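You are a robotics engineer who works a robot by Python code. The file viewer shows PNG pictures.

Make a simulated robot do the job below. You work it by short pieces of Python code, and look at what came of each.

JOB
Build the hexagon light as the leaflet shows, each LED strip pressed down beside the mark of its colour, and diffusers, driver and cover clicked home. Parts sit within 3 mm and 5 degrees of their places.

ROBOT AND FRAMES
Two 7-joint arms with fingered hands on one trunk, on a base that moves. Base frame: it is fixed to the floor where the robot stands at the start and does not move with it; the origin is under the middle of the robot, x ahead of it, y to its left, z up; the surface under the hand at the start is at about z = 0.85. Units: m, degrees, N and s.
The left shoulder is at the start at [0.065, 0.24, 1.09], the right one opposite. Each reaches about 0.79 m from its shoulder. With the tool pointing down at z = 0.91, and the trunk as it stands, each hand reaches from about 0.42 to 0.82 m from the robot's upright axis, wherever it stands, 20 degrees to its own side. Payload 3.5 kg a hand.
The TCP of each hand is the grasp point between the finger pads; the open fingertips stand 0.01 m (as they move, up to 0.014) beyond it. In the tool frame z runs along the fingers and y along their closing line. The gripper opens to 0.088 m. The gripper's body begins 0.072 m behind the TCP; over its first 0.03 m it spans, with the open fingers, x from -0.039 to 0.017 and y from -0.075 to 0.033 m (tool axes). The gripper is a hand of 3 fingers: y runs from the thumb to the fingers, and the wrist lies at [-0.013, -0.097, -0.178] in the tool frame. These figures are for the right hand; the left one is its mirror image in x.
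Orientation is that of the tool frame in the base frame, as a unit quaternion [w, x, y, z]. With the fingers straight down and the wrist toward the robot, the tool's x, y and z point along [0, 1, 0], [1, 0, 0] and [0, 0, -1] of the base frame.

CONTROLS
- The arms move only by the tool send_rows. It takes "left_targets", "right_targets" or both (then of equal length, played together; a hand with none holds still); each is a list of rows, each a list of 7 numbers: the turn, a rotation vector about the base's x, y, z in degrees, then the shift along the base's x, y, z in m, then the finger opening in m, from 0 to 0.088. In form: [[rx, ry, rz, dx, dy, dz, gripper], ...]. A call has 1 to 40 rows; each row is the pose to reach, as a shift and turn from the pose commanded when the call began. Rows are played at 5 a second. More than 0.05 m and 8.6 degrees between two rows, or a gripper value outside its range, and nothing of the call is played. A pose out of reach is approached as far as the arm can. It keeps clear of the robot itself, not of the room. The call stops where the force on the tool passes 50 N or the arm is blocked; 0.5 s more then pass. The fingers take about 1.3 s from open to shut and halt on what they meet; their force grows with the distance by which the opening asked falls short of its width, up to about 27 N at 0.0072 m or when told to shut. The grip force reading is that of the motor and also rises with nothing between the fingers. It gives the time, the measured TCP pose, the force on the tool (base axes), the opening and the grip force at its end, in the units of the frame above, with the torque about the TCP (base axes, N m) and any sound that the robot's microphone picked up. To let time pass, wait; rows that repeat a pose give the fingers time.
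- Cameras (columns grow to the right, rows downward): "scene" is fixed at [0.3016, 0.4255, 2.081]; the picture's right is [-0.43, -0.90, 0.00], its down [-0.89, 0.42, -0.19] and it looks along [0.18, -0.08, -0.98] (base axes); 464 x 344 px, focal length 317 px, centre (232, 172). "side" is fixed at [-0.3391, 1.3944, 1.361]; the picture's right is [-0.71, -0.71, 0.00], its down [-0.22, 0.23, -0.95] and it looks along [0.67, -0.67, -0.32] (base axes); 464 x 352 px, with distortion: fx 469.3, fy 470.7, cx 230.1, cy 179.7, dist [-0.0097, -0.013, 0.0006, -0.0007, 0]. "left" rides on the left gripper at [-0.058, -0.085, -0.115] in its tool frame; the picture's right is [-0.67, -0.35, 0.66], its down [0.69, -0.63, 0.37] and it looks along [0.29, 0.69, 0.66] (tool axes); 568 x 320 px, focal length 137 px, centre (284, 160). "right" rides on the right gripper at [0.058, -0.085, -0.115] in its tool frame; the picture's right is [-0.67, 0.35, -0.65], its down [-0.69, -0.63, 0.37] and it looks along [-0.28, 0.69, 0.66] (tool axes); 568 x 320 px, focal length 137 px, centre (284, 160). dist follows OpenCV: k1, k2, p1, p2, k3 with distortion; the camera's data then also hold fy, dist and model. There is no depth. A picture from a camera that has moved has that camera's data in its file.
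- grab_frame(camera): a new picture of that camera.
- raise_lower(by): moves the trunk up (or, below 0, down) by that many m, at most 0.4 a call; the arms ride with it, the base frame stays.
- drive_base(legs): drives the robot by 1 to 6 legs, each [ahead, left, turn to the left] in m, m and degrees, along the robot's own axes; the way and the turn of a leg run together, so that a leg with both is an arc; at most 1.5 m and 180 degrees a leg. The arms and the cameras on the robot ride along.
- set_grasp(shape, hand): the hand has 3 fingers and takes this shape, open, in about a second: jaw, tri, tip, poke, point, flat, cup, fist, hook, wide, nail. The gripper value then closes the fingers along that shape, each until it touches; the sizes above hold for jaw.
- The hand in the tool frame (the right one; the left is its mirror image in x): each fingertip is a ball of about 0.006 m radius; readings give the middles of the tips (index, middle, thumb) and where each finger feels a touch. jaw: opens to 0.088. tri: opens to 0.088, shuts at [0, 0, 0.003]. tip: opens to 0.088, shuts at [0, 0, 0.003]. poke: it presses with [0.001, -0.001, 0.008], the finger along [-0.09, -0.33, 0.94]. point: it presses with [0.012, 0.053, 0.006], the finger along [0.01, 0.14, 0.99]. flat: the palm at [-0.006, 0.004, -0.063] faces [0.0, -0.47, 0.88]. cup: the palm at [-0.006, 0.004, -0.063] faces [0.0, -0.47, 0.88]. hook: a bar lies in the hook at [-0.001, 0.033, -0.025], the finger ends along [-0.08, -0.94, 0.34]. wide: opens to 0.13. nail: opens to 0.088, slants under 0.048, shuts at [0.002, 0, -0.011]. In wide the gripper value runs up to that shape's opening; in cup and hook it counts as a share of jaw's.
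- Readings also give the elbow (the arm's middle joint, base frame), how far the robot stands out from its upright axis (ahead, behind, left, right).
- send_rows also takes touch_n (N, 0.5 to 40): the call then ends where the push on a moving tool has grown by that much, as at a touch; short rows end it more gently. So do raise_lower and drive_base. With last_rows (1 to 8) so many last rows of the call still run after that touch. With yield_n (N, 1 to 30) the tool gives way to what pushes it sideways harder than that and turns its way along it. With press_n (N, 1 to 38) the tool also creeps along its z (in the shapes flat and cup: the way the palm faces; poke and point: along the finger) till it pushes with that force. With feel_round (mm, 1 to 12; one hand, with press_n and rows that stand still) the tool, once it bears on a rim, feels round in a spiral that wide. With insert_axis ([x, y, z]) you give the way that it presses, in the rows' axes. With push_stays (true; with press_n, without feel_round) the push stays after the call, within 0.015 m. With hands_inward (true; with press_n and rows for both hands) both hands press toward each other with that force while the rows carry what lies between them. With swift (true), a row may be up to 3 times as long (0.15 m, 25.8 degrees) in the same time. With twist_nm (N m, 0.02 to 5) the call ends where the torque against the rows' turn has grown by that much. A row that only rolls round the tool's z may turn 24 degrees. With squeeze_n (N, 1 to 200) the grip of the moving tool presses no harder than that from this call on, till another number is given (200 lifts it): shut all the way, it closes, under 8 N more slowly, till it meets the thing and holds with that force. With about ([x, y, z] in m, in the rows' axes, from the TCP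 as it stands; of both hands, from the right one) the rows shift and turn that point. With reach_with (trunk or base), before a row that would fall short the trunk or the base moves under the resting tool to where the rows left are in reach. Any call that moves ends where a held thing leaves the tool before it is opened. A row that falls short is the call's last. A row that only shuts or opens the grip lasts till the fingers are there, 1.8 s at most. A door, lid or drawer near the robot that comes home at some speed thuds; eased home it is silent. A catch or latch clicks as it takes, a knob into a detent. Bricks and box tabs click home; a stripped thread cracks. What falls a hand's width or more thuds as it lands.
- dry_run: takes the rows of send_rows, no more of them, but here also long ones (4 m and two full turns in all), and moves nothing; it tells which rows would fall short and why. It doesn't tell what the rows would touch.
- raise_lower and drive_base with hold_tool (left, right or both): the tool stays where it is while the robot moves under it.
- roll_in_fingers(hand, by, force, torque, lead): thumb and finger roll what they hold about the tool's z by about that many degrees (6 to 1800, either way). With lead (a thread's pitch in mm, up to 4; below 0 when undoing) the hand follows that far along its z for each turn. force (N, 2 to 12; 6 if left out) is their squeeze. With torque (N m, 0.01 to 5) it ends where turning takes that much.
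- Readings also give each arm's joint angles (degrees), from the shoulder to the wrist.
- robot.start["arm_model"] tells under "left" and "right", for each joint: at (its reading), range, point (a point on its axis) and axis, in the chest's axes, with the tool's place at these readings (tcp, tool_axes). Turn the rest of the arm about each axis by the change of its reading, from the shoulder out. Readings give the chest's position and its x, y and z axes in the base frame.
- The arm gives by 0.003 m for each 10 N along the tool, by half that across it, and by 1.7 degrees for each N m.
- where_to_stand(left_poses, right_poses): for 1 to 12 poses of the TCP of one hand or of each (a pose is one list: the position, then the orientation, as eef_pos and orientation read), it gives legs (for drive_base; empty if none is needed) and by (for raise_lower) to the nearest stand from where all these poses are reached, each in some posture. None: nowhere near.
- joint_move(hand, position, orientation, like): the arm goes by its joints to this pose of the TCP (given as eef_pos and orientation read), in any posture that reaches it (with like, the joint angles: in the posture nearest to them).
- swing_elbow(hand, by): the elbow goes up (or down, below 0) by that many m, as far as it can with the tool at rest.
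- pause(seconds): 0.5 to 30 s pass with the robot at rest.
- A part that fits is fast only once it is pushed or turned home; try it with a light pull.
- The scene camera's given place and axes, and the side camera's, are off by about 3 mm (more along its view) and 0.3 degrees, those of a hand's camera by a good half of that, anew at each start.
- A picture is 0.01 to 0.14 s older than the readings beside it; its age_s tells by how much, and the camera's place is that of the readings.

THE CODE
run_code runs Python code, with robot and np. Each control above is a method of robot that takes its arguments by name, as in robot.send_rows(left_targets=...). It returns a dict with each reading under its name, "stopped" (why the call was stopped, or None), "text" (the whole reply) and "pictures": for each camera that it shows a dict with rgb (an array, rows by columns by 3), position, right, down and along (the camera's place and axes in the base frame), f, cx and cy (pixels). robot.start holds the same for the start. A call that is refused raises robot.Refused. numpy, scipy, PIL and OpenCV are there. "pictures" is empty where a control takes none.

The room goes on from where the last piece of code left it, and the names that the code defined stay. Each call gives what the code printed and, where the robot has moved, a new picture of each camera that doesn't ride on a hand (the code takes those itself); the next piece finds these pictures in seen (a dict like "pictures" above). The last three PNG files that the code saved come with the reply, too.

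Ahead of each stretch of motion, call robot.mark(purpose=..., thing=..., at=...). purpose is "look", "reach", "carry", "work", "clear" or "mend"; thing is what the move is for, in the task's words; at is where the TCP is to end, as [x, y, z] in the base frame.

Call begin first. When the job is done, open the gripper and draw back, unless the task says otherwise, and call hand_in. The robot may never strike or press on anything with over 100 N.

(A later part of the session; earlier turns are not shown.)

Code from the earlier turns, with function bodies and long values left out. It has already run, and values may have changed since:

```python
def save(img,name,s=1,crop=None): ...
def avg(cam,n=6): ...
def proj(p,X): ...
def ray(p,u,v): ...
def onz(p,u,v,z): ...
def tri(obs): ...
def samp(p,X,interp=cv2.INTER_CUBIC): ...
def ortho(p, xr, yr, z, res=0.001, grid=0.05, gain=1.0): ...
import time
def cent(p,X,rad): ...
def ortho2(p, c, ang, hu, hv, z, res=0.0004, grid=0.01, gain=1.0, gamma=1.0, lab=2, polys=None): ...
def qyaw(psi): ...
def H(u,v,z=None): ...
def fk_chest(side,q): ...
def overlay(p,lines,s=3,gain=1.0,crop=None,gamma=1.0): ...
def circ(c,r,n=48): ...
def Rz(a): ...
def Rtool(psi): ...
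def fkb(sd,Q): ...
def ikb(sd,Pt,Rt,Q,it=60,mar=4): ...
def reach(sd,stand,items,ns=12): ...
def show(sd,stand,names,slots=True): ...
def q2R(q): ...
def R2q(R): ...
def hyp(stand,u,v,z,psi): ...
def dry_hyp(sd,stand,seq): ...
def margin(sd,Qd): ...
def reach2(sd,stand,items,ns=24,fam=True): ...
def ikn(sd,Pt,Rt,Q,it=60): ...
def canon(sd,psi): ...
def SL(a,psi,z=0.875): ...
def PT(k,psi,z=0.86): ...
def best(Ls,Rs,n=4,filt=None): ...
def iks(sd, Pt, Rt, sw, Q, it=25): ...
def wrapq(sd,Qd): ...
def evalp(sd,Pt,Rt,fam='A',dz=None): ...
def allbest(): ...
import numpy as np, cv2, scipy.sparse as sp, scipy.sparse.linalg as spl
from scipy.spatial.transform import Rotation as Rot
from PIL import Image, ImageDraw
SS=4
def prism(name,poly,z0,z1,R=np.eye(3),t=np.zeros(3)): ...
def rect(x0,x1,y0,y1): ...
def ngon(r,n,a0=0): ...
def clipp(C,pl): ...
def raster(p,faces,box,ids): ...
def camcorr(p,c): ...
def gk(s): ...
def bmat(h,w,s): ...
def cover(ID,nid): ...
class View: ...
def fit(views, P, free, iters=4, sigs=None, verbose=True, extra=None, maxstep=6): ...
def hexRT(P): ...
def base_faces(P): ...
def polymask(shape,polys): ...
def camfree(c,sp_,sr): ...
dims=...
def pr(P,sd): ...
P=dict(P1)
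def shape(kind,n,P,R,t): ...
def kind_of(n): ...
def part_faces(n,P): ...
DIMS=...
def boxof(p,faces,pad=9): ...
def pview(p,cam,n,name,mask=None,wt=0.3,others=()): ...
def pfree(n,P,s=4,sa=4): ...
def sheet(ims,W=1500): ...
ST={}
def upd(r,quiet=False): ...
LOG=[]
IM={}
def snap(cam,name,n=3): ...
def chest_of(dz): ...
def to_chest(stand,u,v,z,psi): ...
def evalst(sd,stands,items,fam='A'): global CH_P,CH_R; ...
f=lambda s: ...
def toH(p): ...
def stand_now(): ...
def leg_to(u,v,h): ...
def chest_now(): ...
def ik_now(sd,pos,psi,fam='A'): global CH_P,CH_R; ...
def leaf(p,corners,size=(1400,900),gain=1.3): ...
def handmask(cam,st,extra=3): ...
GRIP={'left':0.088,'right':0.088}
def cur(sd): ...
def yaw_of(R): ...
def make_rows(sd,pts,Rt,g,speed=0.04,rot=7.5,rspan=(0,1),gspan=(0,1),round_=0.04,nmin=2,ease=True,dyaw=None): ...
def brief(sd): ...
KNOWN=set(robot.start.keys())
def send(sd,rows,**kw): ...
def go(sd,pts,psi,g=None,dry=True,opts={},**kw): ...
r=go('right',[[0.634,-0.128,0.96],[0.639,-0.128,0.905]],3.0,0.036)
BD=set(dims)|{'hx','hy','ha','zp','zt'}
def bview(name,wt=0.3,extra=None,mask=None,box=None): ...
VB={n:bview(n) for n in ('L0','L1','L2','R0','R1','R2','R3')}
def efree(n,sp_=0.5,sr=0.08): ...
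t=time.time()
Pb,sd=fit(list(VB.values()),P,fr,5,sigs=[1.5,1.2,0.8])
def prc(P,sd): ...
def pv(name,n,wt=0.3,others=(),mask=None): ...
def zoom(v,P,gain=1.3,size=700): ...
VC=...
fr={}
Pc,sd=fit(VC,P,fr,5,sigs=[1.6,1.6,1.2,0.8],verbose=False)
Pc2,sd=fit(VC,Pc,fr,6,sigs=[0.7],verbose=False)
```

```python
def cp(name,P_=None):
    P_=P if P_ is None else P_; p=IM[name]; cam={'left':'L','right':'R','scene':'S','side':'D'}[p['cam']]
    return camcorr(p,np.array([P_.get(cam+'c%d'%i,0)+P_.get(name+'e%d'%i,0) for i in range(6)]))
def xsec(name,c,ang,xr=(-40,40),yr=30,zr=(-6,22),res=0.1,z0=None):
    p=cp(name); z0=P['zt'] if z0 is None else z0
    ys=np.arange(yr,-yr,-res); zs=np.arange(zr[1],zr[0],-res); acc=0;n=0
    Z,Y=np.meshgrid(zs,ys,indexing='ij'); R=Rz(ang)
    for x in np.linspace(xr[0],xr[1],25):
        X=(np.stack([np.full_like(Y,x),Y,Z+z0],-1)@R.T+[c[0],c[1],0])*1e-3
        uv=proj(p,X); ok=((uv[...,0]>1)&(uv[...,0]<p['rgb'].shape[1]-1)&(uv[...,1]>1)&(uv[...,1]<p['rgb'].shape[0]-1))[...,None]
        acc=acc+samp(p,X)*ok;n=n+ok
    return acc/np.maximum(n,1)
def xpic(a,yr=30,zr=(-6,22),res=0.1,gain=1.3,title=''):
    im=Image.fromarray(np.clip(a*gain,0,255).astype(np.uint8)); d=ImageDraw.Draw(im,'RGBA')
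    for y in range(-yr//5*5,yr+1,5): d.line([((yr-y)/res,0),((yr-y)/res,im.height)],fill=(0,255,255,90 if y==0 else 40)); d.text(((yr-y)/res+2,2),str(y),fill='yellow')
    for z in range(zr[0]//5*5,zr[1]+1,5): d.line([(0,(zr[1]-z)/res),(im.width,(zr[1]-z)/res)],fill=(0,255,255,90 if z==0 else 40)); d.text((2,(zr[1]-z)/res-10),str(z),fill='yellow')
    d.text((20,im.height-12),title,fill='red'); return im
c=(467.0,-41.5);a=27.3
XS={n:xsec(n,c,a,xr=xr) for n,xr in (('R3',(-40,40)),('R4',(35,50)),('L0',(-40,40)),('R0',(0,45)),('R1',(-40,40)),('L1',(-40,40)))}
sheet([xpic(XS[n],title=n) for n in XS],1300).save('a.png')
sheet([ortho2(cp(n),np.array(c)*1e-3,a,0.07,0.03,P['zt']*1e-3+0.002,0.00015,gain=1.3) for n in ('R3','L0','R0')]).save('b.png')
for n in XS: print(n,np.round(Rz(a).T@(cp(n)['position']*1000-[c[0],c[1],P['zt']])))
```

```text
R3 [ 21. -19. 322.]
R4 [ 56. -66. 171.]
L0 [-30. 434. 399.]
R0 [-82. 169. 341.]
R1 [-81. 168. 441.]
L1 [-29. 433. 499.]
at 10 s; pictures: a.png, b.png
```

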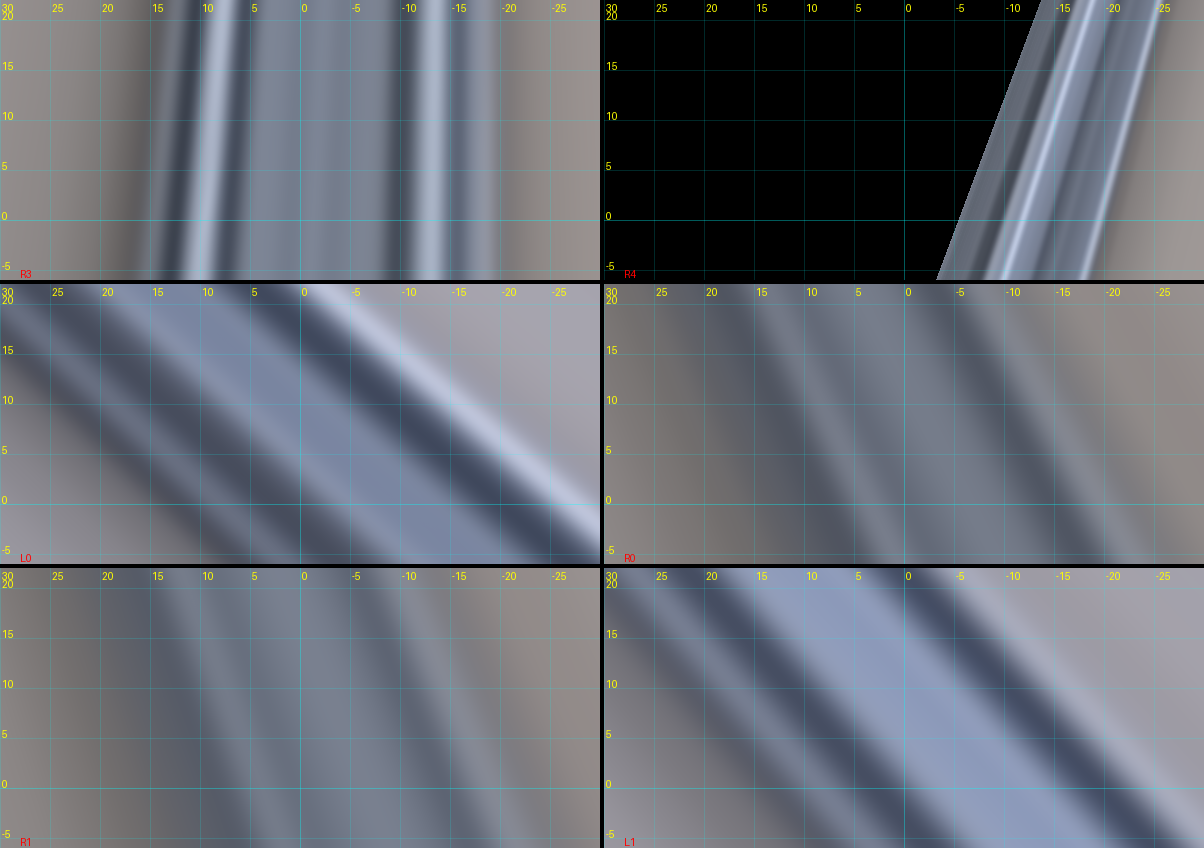

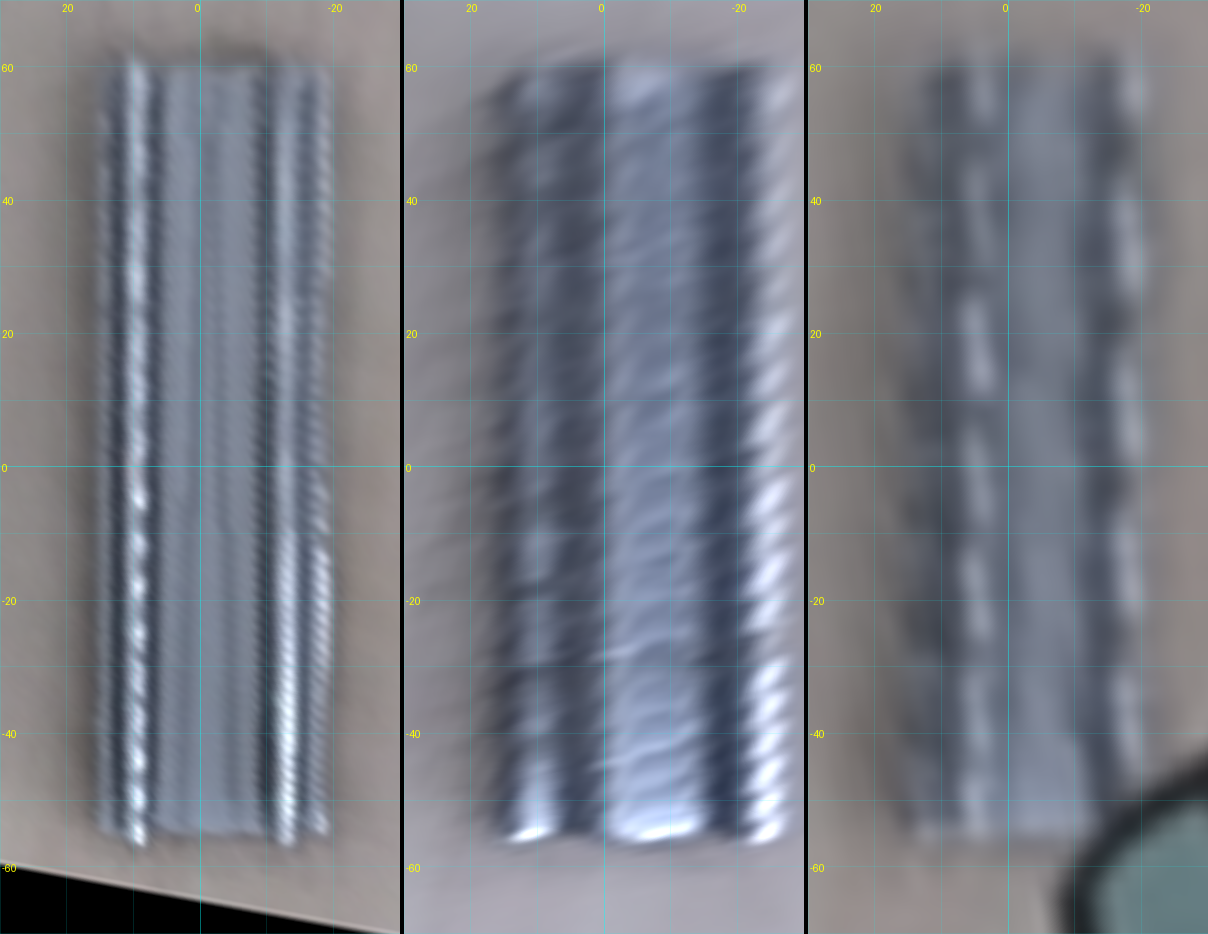

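```python
P.update(cl=57.2,cf=17.5,ct=2.0,cwo=12.,cwt=2.0,ch=12.0)
P['C1_x']=470.1;P['C1_y']=-42.4;P['C1_a']=27.3
def chroma(v,ky=0.5,kc=350):
    x0,y0,x1,y1=v.box; rgb=np.asarray(v.p['rgb'],float)[y0:y1,x0:x1]; Y=rgb.mean(2)
    v.show=rgb; v.feat=np.stack([ky*Y,kc*(rgb[...,2]-rgb[...,0])/(Y+15),0.5*kc*(rgb[...,1]-Y)/(Y+15)],-1); v.raw=v.feat; v.sig=None; return v
def zoom(v,P,gain=1.3,size=600):
    sc=int(max(3,min(16,size/max(v.w,v.h)))); raw=v.raw; v.raw=getattr(v,'show',raw); im=v.pic(P,sc,gain,1.0); v.raw=raw; return im
_shape0=shape
def shape(kind,n,P,R,t):
    F=_shape0(kind,n,P,R,t)
    return F
def halo(n,P,R,t,hl,hw):
    F=[]
    for j,o in enumerate((1.5,4,8)): F+=prism('h%s%d'%(n,j),np.array(rect(-hl-o,hl+o,-hw-o,hw+o))*1e-3,-1e-4,-1e-5*(j+1),R,t)
    return F
VC=[chroma(v) for v in [pv('R4','C3'),pv('R3','C3'),pv('R3','C1'),pv('R3','C2'),pv('R4','C1'),pv('L0','C1'),pv('R2','C6'),pv('D4','C6',0.15),pv('L0','C6')]]
fr={}
for n in ['C1','C2','C3','C6']: fr.update(pfree(n,P))
Pc,sd=fit(VC,P,fr,6,sigs=[1.6,1.6,1.2,0.8],verbose=False)
prc(Pc,sd)
sheet([zoom(v,Pc) for v in VC[:4]]+[Image.fromarray(np.clip(VC[0].feat[...,1]*1.5+100,0,255).astype(np.uint8)).resize((570,534),Image.BICUBIC)],1250).save('a.png')
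```

```text
C1_x=469.58(0.08)  C1_y=-42.94(0.07)  C1_a=27.08(0.10)  C2_x=491.55(0.18)  C2_y=-161.60(0.18)  C2_a=-41.98(0.22)  C3_x=641.35(0.23)  C3_y=-132.03(0.20)  C3_a=93.33(0.22)  C6_x=249.59(0.12)  C6_y=673.08(0.23)  C6_a=100.95(0.17)
at 10 s; pictures: a.png
```

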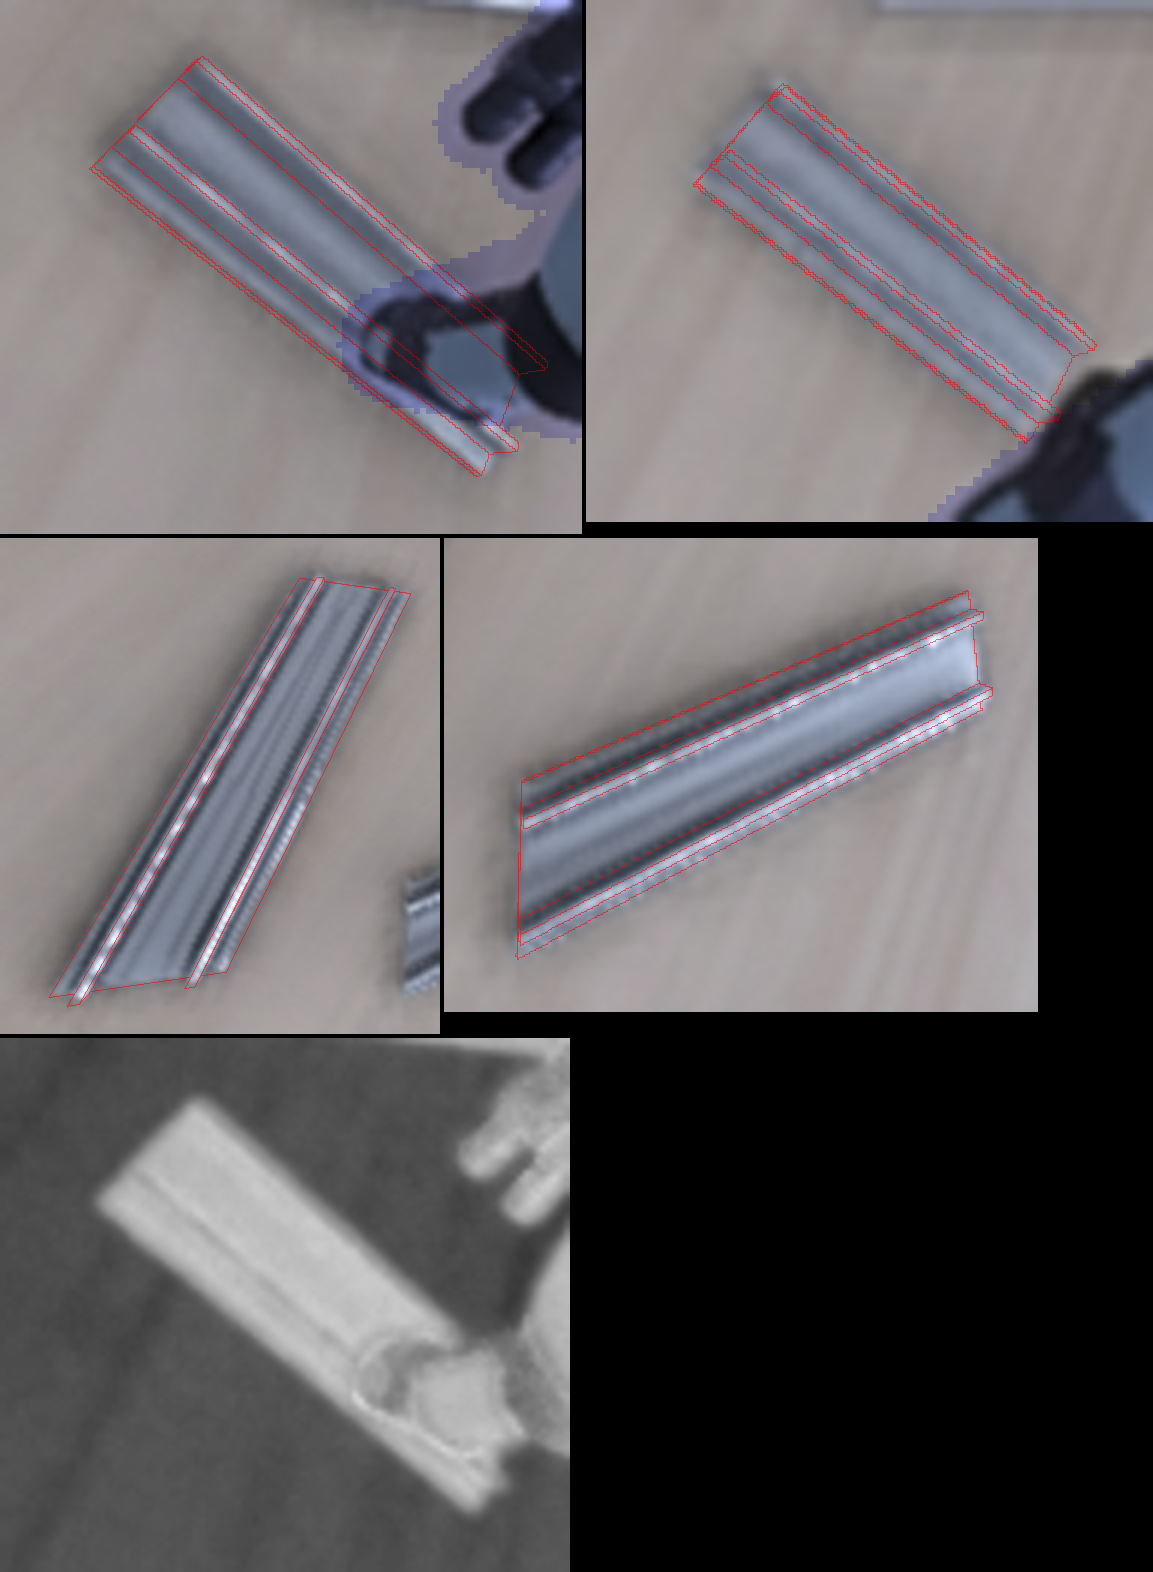

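```python
VC+=[chroma(v) for v in [pv('R2','C1'),pv('R2','C2'),pv('R1','C1'),pv('L1','C1'),pv('L2','C6')]]
fr.update({k:(0.3,P[k],1.0 if k not in('ct','cwt') else 0.3) for k in DIMS['C']}); fr['zt']=(0.4,852,2.5); fr.update(efree('R4'))
Pc2,sd=fit(VC,Pc,fr,6,sigs=[0.8],verbose=False);prc(Pc2,sd)
sheet([zoom(v,Pc2) for v in VC[:1]+VC[4:8]],1500).save('a.png')
```

```text
C1_x=470.08(0.11)  C1_y=-42.67(0.09)  C1_a=27.26(0.11)  C2_x=491.56(0.17)  C2_y=-161.55(0.19)  C2_a=-42.09(0.19)  C3_x=641.75(0.37)  C3_y=-131.32(0.28)  C3_a=93.32(0.23)  C6_x=249.65(0.12)  C6_y=672.50(0.25)  C6_a=100.88(0.15)  cl=57.28(0.10)  cf=17.42(0.07)  ct=3.02(0.22)  cwo=12.10(0.11)  cwt=2.49(0.16)  ch=11.70(0.31)  zt=851.90(0.26)
R4e [-0.44 -0.58  0.46  0.06 -0.02  0.02] +- [0.36 0.26 0.28 0.07 0.07 0.07]
at 10 s; pictures: a.png
```

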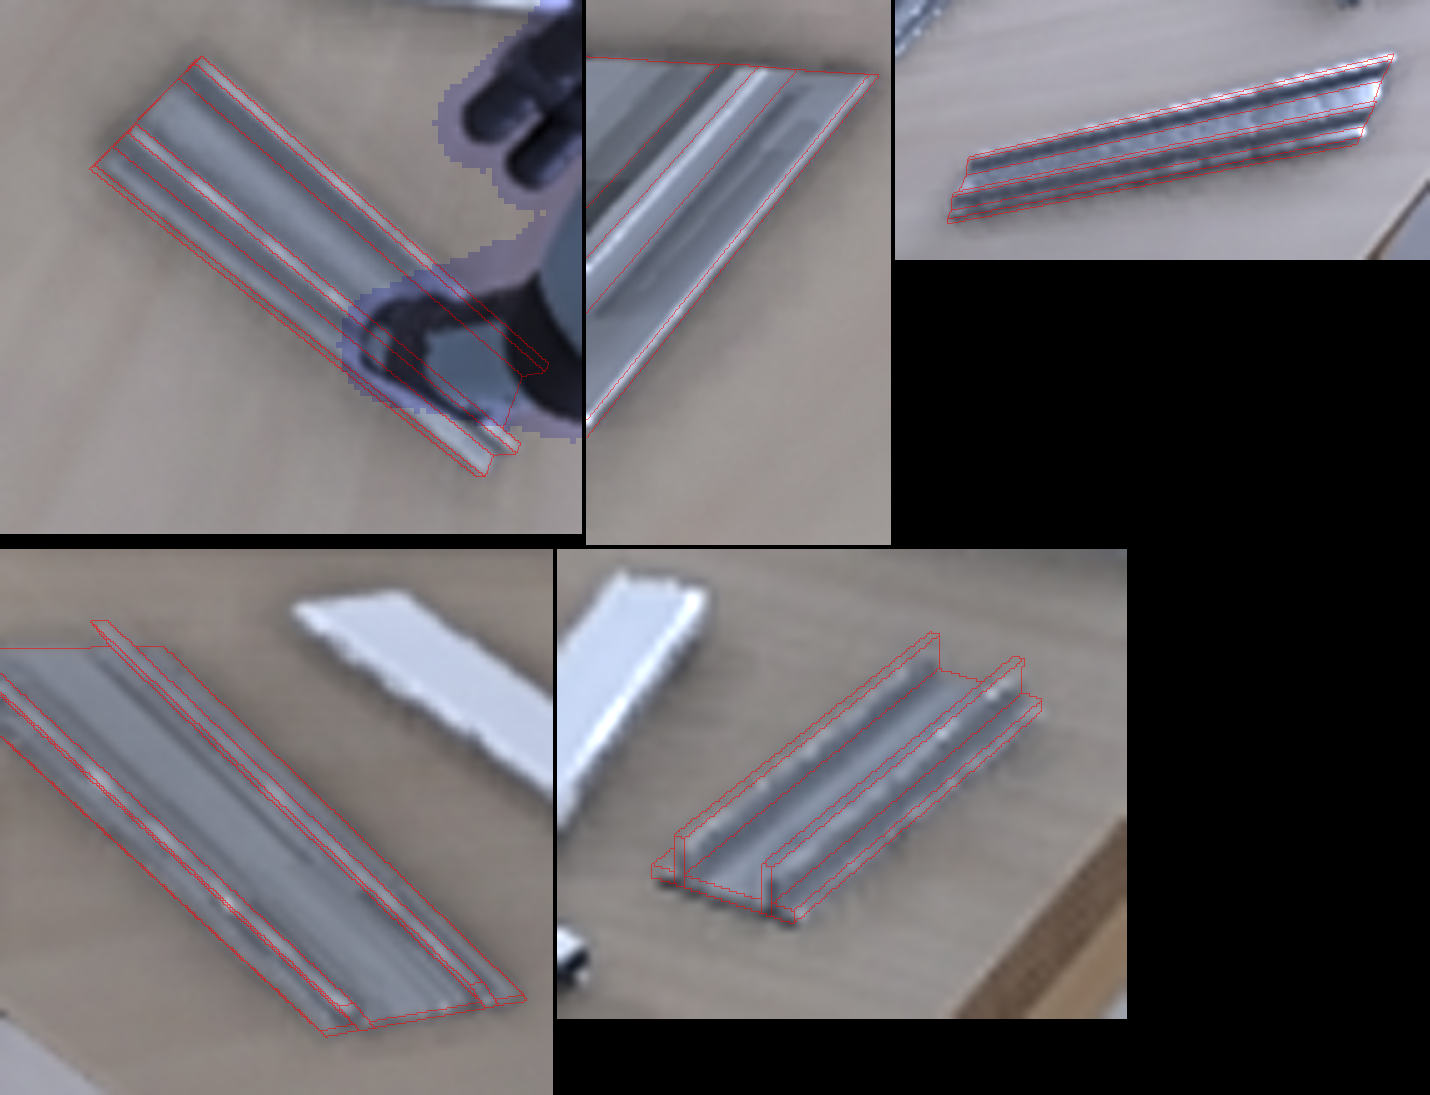

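```python
P.update({k:Pc2[k] for k in fr}); P.update(ct=2.6,cwt=2.2,cwo=12.05,cf=17.45,cl=57.25,ch=11.8)
def tips_w(sd):
    p,R=cur(sd); return np.array(ST[sd+'_fingertips'])@R.T+p
def rel(sd,ds,g=None,**kw):
    gs=[GRIP[sd]]*len(ds) if g is None else ([g]*len(ds) if np.isscalar(g) else g)
    return send(sd,[[0,0,0,*map(float,d),float(x)] for d,x in zip(ds,gs)],**kw)
psi=P['C3_a']-90; c=np.array([P['C3_x'],P['C3_y'],0])*1e-3+0.0005*Rtool(psi)[:,1]
go('right',[c+[0,0,0.885],c+[0,0,0.869]],psi,0.028,speed=0.015)
p,_=cur('right'); e=c-p; print('err',np.round(e[:2]*1000,2)); e[2]=0
r=rel('right',[e*min(1,(i+1)/2)+[0,0,-0.001*(i+1)] for i in range(9)],touch_n=2.0)
print(np.round(tips_w('right')*1000,1),ST['right_fingertips'])
snap('right','R5');save(np.clip(IM['R5']['rgb']*1.2,0,255),'a.png',8,(210,120,350,250))
```

```text
right t=11.6 pos [ 642.  -130.6  867. ] yaw 3.24 tilt [ 0.33 -0.15] F [-0.9, 0.7, 0.6] w 0.0291 gf 0.0 q [17, 65, -15, 91, 63, -65, 54] elb [ 0.29 -0.28  1.07]
    {"right joints allow a turn about the tool's z of": [130.0, -100.0]}
err [ 0.25 -0.7 ]
STOPPED: stopped in row 8 (right hand): the force on the tool changed by as much as was asked; the commanded pose now lies on the row's line, as far along as the tool got
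right t=13.8 pos [ 642.9 -130.7  861.2] yaw 3.08 tilt [ 0.33 -0.15] F [1.0, 0.3, 1.4] w 0.0298 gf 0.1 q [17, 64, -15, 90, 62, -64, 53] elb [ 0.29 -0.28  1.07]
    {'right_touch': [None, [-0.0076, 0.0193, 0.01], None], "right joints allow a turn about the tool's z of": [130.0, -100.0], 'stopped in row 8 (right hand)': "the force on the tool changed by as much as was asked; the commanded pose now lies on the row's line, as far along as the tool got"}
[[ 663.  -124.7  857.3]
 [ 662.7 -138.4  858.3]
 [ 622.3 -131.7  859. ]] [[0.0049, 0.0204, 0.004], [-0.0088, 0.0193, 0.0029], [0.0001, -0.0206, 0.0021]]
at 14 s; pictures: scene, side, a.png
```

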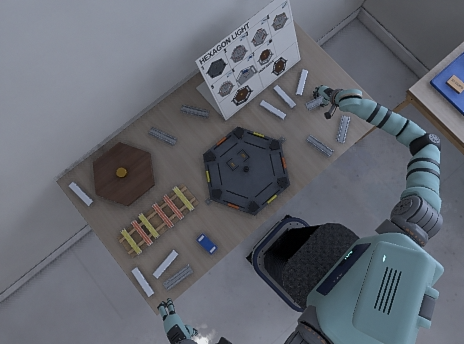

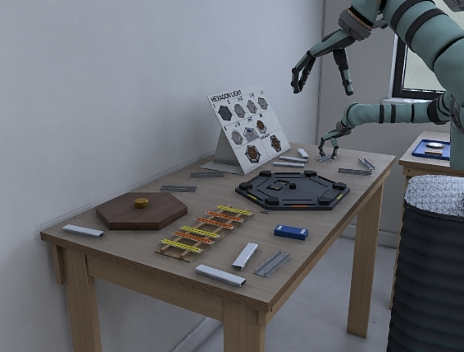

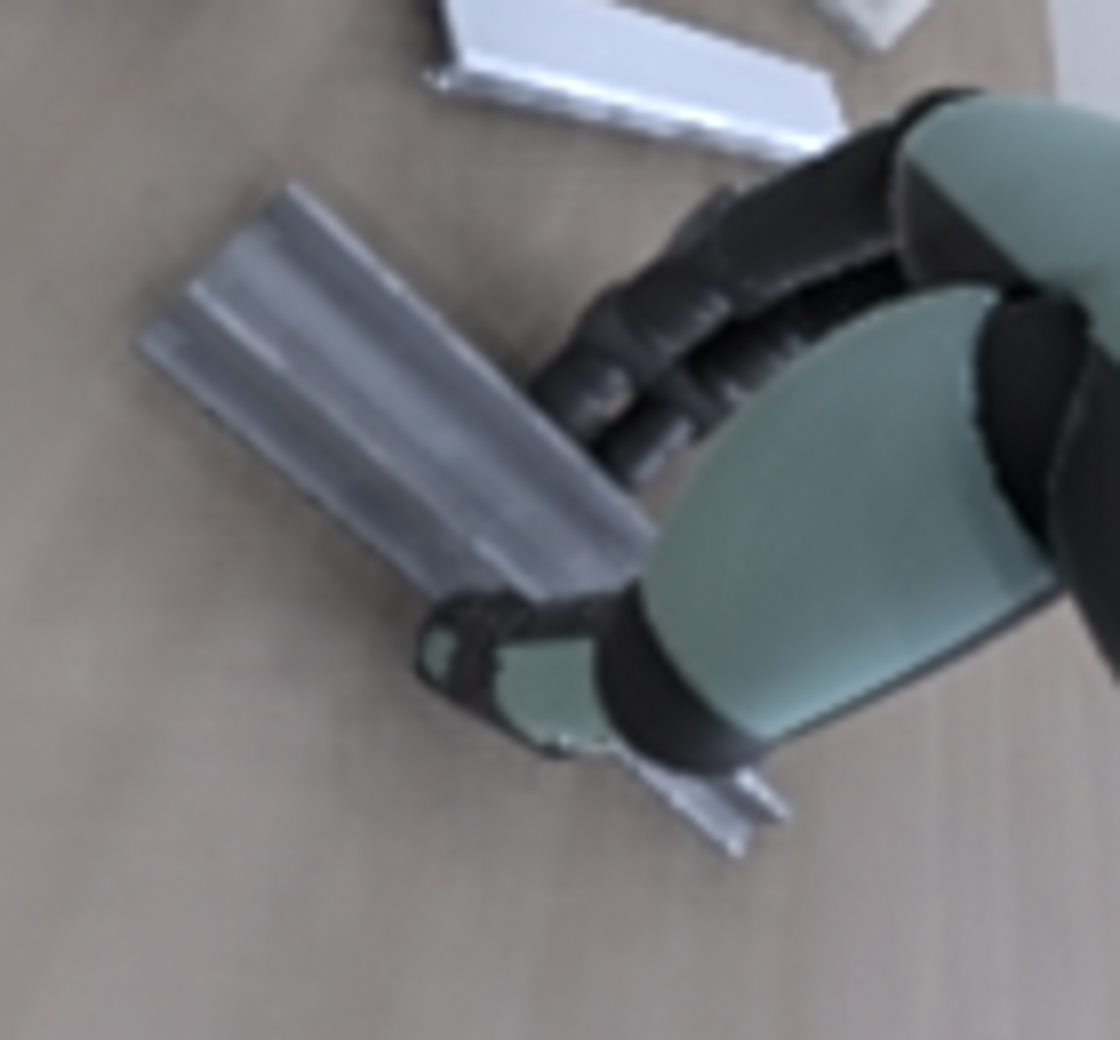

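```python
v5=chroma(pv('R5','C3'))
fr=pfree('C3',P,3,3); fr['C3_z']=(0.4,0,3)
Pq,sd=fit([v5],P,fr,5,sigs=[1.2,0.8],verbose=False);prc(Pq,sd)
p,R=cur('right'); print('in tool',np.round(R.T@(np.array([Pq['C3_x'],Pq['C3_y'],Pq['zt']+Pq['C3_z']])-p*1000),2))
fr=pfree('C3',P,3,3)
Pq2,sd=fit([v5],P,fr,5,sigs=[1.2,0.8],verbose=False);prc(Pq2,sd)
print('in tool',np.round(R.T@(np.array([Pq2['C3_x'],Pq2['C3_y'],Pq2['zt']])-p*1000),2))
T=tips_w('right'); ln=[([t],'lime') for t in T]
sheet([zoom(v5,Pq,size=750),overlay(cp('R5'),ln,8,1.6,(245,150,325,230))]).save('a.png')
ov=[]
for n in ('R3','R4'):
    st=IM[n]['st']; T=np.array(st['right_fingertips'])@q2R(st['right_orientation']).T+st['right_eef_pos']
    q=cp(n); q=camcorr(IM[n],np.array([P['Rc%d'%i] for i in range(6)])); ln=[([t],'lime') for t in T]
    for t in T:
        d=t-q['position']; e1=np.cross(d,q['down']);e1/=np.linalg.norm(e1);e2=np.cross(d,e1);e2/=np.linalg.norm(e2)
        ln.append(([t+0.006*(np.cos(a)*e1+np.sin(a)*e2) for a in np.linspace(0,6.29,30)],'lime'))
    ov.append(overlay(q,ln,8,2.0,(235,140,320,250)))
sheet(ov).save('b.png')
```

```text
C3_x=642.76(0.34)  C3_y=-131.84(0.17)  C3_a=93.19(0.24)  C3_z=-1.31(0.49)
in tool [-1.19 -0.24 10.6 ]
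C3_x=642.05(0.22)  C3_y=-131.73(0.16)  C3_a=93.36(0.24)
in tool [-1.04 -0.94  9.29]
at 14 s; pictures: a.png, b.png
```

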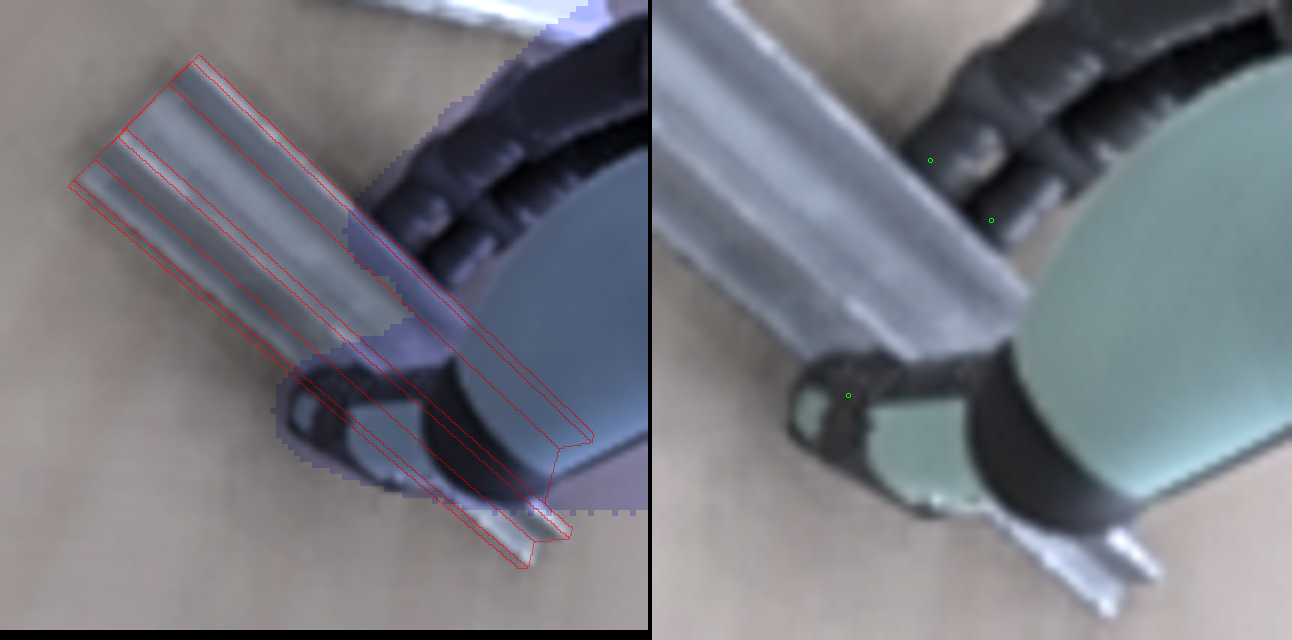

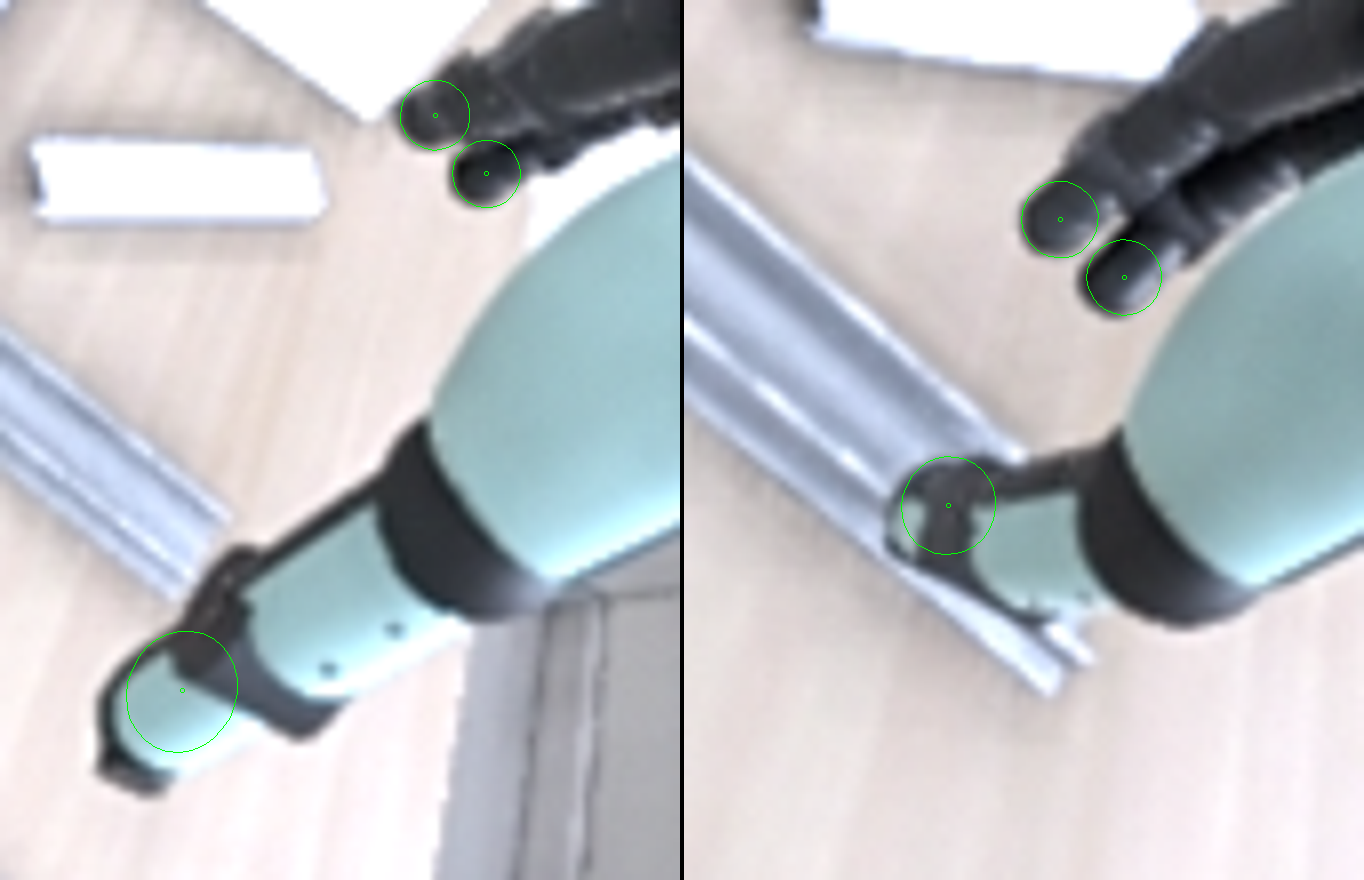

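```python
r=rel('right',[[0,0,0.002],[0,0,0.002],[0,0,0.002]],g=[0.028,0.0,0.0],squeeze_n=15)
print(ST['right_fingertips'])
snap('right','R6')
v=chroma(pv('R6','C3'))
fr=pfree('C3',P,3,3)
Pq2,sd=fit([v],P,fr,5,sigs=[1.2,0.8],verbose=False);prc(Pq2,sd)
p,R=cur('right');print('in tool',np.round(R.T@(np.array([Pq2['C3_x'],Pq2['C3_y'],Pq2['zt']])-p*1000),2))
zoom(v,Pq2,size=750).save('a.png')
```

```text
right t=15.4 pos [ 644.2 -130.3  866.2] yaw 3.08 tilt [ 0.41 -0.23] F [0.0, 0.0, 5.8] w 0.0164 gf 15.2 q [17, 65, -15, 90, 63, -65, 54] elb [ 0.29 -0.28  1.07]
    {'left_mean force': [0.1, 0.13, -0.1], 'right_mean force': [-0.12, -0.32, 3.79], 'right_touch': [[0.0073, 0.0113, 0.008], [-0.0108, 0.0108, 0.0077], [-0.0035, -0.0135, 0.0078]], "right joints allow a turn about the tool's z of": [130.0, -100.0]}
[[0.0042, 0.0104, 0.002], [-0.0085, 0.0134, 0.0031], [-0.0002, -0.0115, 0.0012]]
C3_x=638.22(0.21)  C3_y=-130.03(0.19)  C3_a=92.83(0.24)
in tool [ 0.49 -6.02 14.27]
at 15 s; pictures: scene, side, a.png
```

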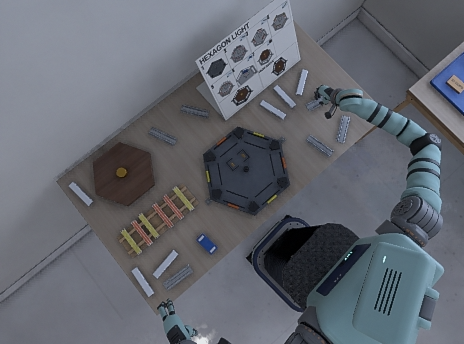

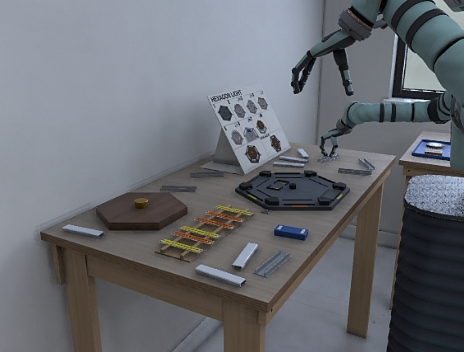

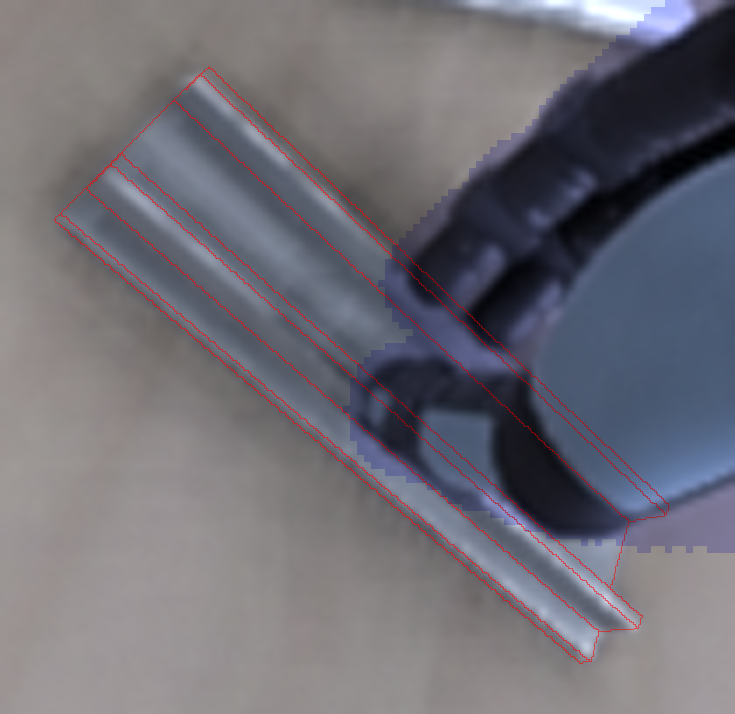

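```python
def part_RT(n,P):
    kd=kind_of(n)
    t=np.array([P[n+'_x'],P[n+'_y'],P['zt']+P[n+'_z']+(P['sz'] if kd=='S' else 0)])*1e-3
    return Rz(P[n+'_a'])@Rot.from_euler('xy',[P.get(n+'_r',0),P.get(n+'_p',0)],degrees=True).as_matrix(),t
def part_faces(n,P): return shape(kind_of(n),n,P,*part_RT(n,P))
def pfree6(n,P,s=3,sa=3,sz=3,sr=8,sp_=3):
    fr=pfree(n,P,s,sa); fr[n+'_z']=(0.4,P[n+'_z'],sz); fr[n+'_r']=(1.5,P.get(n+'_r',0),sr); fr[n+'_p']=(0.6,P.get(n+'_p',0),sp_); return fr
ims=[]
for nm in ('R4','R5','R6'):
    v=chroma(pv(nm,'C3'))
    Pq,sd=fit([v],P,pfree6('C3',P,sz=5),9,sigs=[1.2,1.2,0.8],verbose=False);prc(Pq,sd); print(v.rms)
    ims.append(zoom(v,Pq,size=750))
sheet(ims[1:]).save('a.png')
sheet([overlay(IM[n],[],7,1.3,(215,130,320,240)) for n in ('R5','R6')]).save('b.png')
snap('side','D6');overlay(IM['D6'],[],14,1.5,(295,125,375,180)).save('c.png')
print(IM['R5']['position'],IM['R6']['position'])
```

```text
C3_x=643.20(0.54)  C3_y=-131.77(0.20)  C3_a=92.23(0.57)  C3_z=-0.86(0.86)  C3_r=-5.57(1.52)  C3_p=2.32(1.11)
1.8537548105593953
C3_x=643.51(0.57)  C3_y=-131.91(0.16)  C3_a=92.39(0.52)  C3_z=-2.13(0.60)  C3_r=-0.69(1.76)  C3_p=1.36(0.83)
1.9995170341788204
C3_x=638.86(0.57)  C3_y=-130.02(0.17)  C3_a=92.42(0.48)  C3_z=-1.31(0.75)  C3_r=-3.26(1.83)  C3_p=1.68(0.77)
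1.9079161792017383
[ 0.5535 -0.0778  0.9769] [ 0.5515 -0.0752  0.982 ]
at 15 s; pictures: a.png, b.png, c.png
```

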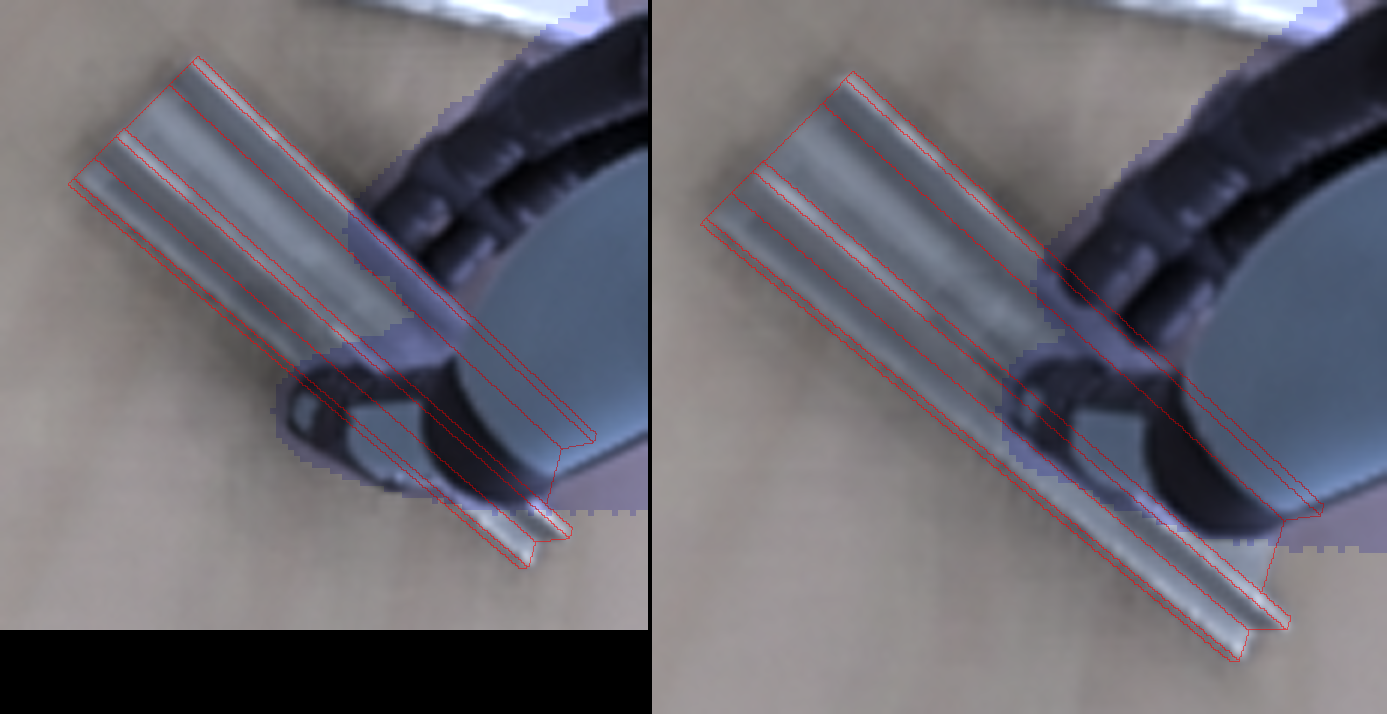

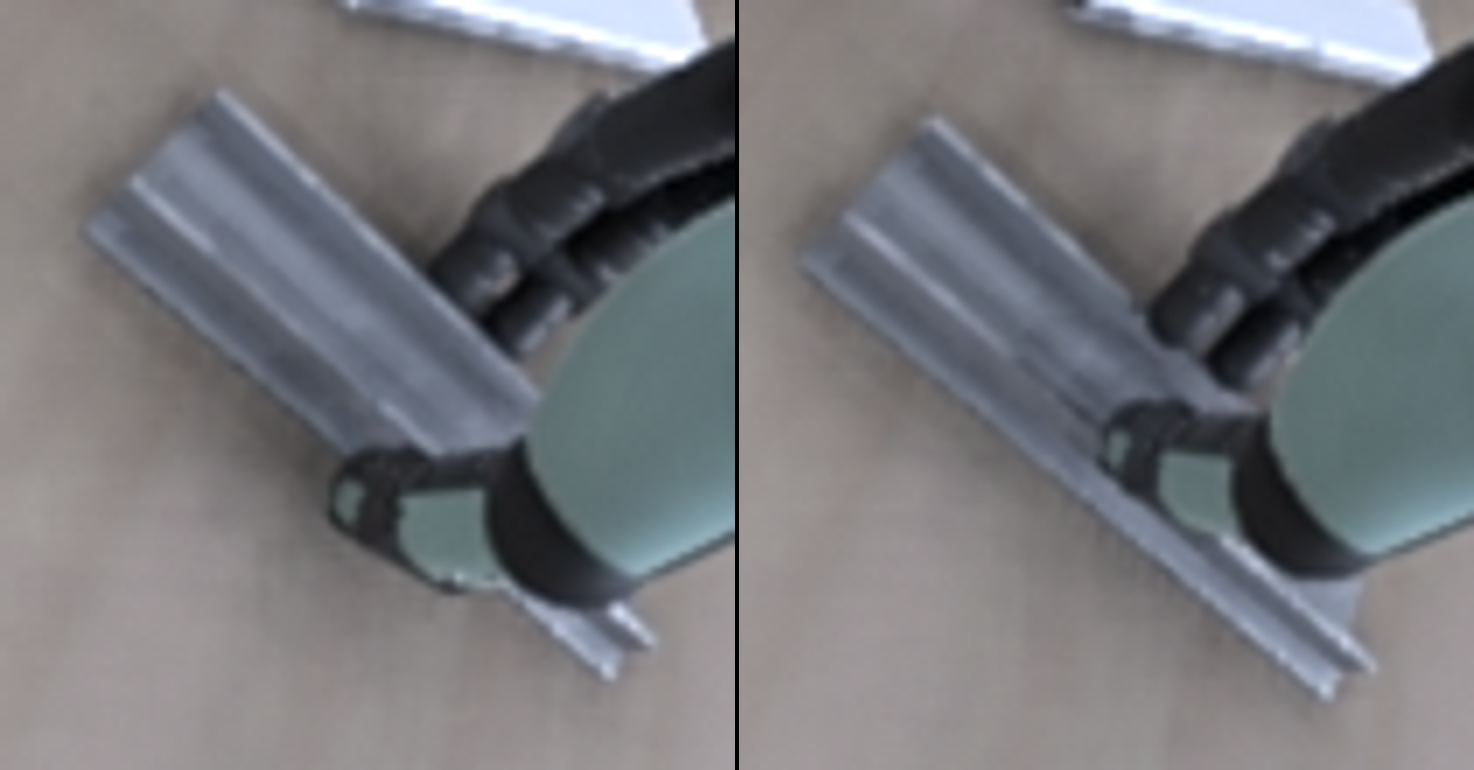

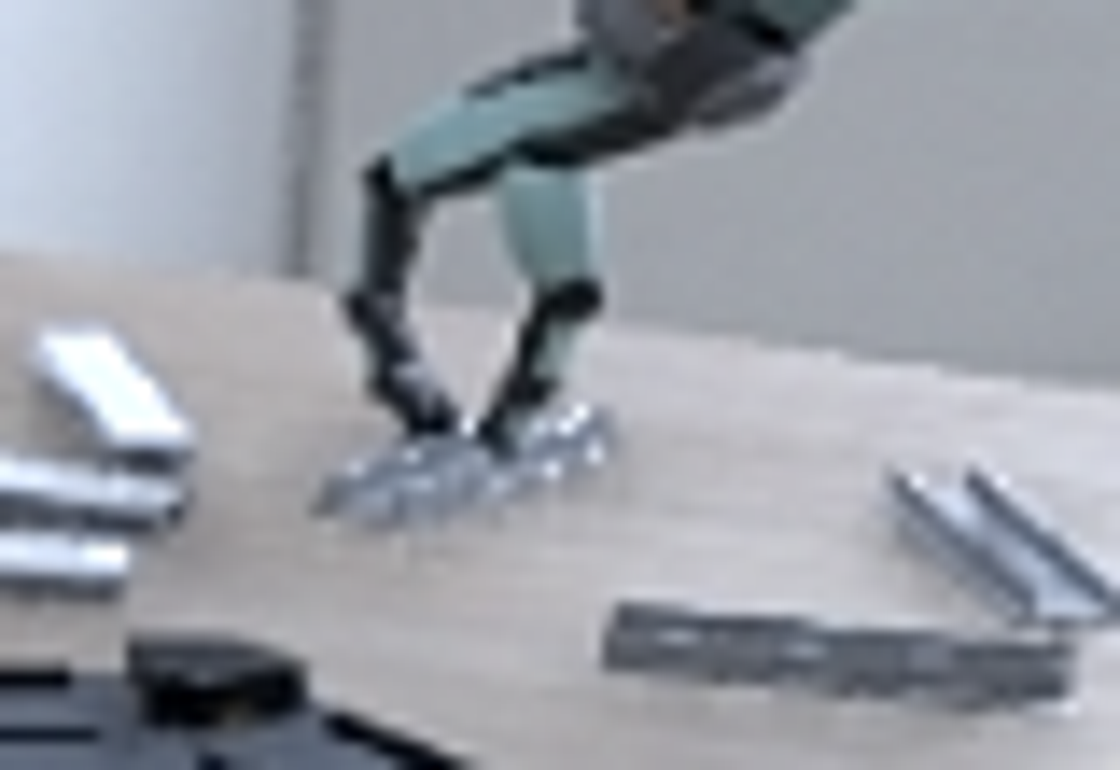

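```python
for n,p in IM.items():
    if p['cam'] in('left','right'):
        st=p['st'];sd=p['cam'];R=q2R(st[sd+'_orientation']);t=np.array(st[sd+'_eef_pos'])
        M=R.T@np.array([p['right'],p['down'],p['along']]).T
        if n in('L0','R0'): globals()['M0'+sd]=M
        print(n,np.round(R.T@(p['position']-t)*1000,1),np.round(np.degrees(Rot.from_matrix(M@globals()['M0'+sd].T).as_rotvec()),2),st[sd+'_orientation'],p['age_s'])
for l in LOG[-3:]: print(l['right_eef_pos'],l['right_joint angles'],l['chest position'],l['chest axes'],l['right_torque'])
for l in LOG:
    Rc=np.array(l['chest axes']).T;pc=np.array(l['chest position'])
    p,R,_,_=fkb('right',np.radians(l['right_joint angles'])[None]); print(np.round((Rc@p[0]+pc-l['right_eef_pos'])*1000,1),np.round(np.degrees(Rot.from_matrix(Rc@R[0]@q2R(l['right_orientation']).T).as_rotvec()),2))
```

```text
L0 [ -56.2  -85.8 -114.4] [ 0.  0. -0.] [0.0, 0.707, 0.707, 0.001] 0.125
R0 [  59.2  -86.8 -114.5] [-0.  0. -0.] [0.0, 0.707, 0.707, -0.001] 0.129
L1 [ -55.9  -86.2 -115.2] [-0.04  0.   -0.2 ] [0.0, 0.708, 0.706, 0.001] 0.103
R1 [  58.2  -86.4 -114.4] [ 0.08 -0.04  0.02] [-0.002, 0.707, 0.708, -0.002] 0.139
L2 [ -57.9  -86.  -116. ] [-0.16  0.14 -0.33] [0.001, 0.573, 0.819, 0.0] 0.135
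R2 [  61.1  -85.5 -113.9] [ 0.01 -0.07 -0.07] [-0.001, 0.572, 0.82, -0.001] 0.138
R3 [  58.   -86.8 -114.9] [ 0.06  0.05 -0.08] [0.001, 0.688, 0.726, -0.001] 0.12
R4 [  58.9  -86.8 -115.4] [-0.04 -0.01  0.04] [0.001, 0.688, 0.726, -0.001] 0.116
R5 [  58.3  -86.1 -115.6] [-0.06 -0.09 -0.02] [-0.001, 0.688, 0.726, 0.003] 0.114
R6 [  60.8  -89.1 -115.8] [-0.08 -0.13  0.01] [-0.001, 0.688, 0.726, 0.004] 0.12
[0.642, -0.1306, 0.867] [17.2, 65.7, -15.3, 91.3, 63.4, -65.6, 54.4] [0.0028, 0.1512, 1.1938] [[0.9347, 0.3431, -0.0928], [-0.3446, 0.9387, 0.0001], [0.0871, 0.0319, 0.9957]] [-0.01, 0.01, -0.02]
[0.6429, -0.1307, 0.8612] [17.4, 64.9, -15.7, 90.4, 62.6, -64.8, 53.9] [0.0026, 0.1513, 1.1938] [[0.9347, 0.3431, -0.0927], [-0.3446, 0.9388, 0.0], [0.087, 0.032, 0.9957]] [0.0, -0.06, 0.05]
[0.6442, -0.1303, 0.8662] [17.4, 65.3, -15.5, 90.7, 63.1, -65.2, 54.0] [0.0014, 0.1527, 1.1937] [[0.9348, 0.3431, -0.0921], [-0.3446, 0.9387, -0.0007], [0.0862, 0.0324, 0.9958]] [0.03, 0.01, -0.05]
[-4.1 -1.8  1.6] [ 0.11 -0.1  -0.  ]
[-2.8 -2.5  1.5] [ 0.05 -0.13 -0.01]
[-2.7 -2.5  2.9] [ 0.09 -0.07 -0.04]
[-1.  -3.8  1. ] [ 0.14 -0.19 -0.12]
[-0.4 -1.   0.8] [ 0.16 -0.25  0.09]
[-0.7 -2.7  1.9] [ 0.14 -0.08 -0.19]
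[-0.5 -1.7  1.7] [ 0.23 -0.14 -0.02]
[-2.8 -1.5  0.6] [ 0.07 -0.08 -0.02]
at 15 s; pictures: none, as the robot has not moved
```

```python
sheet([overlay(IM['R4'],[],12,1.1,(125,25,260,145)),overlay(IM['R5'],[],2.5,1.2)]).save('a.png')
overlay(IM['R6'],[],2.5,1.2).save('b.png')
```

```text
at 15 s; pictures: b.png
```

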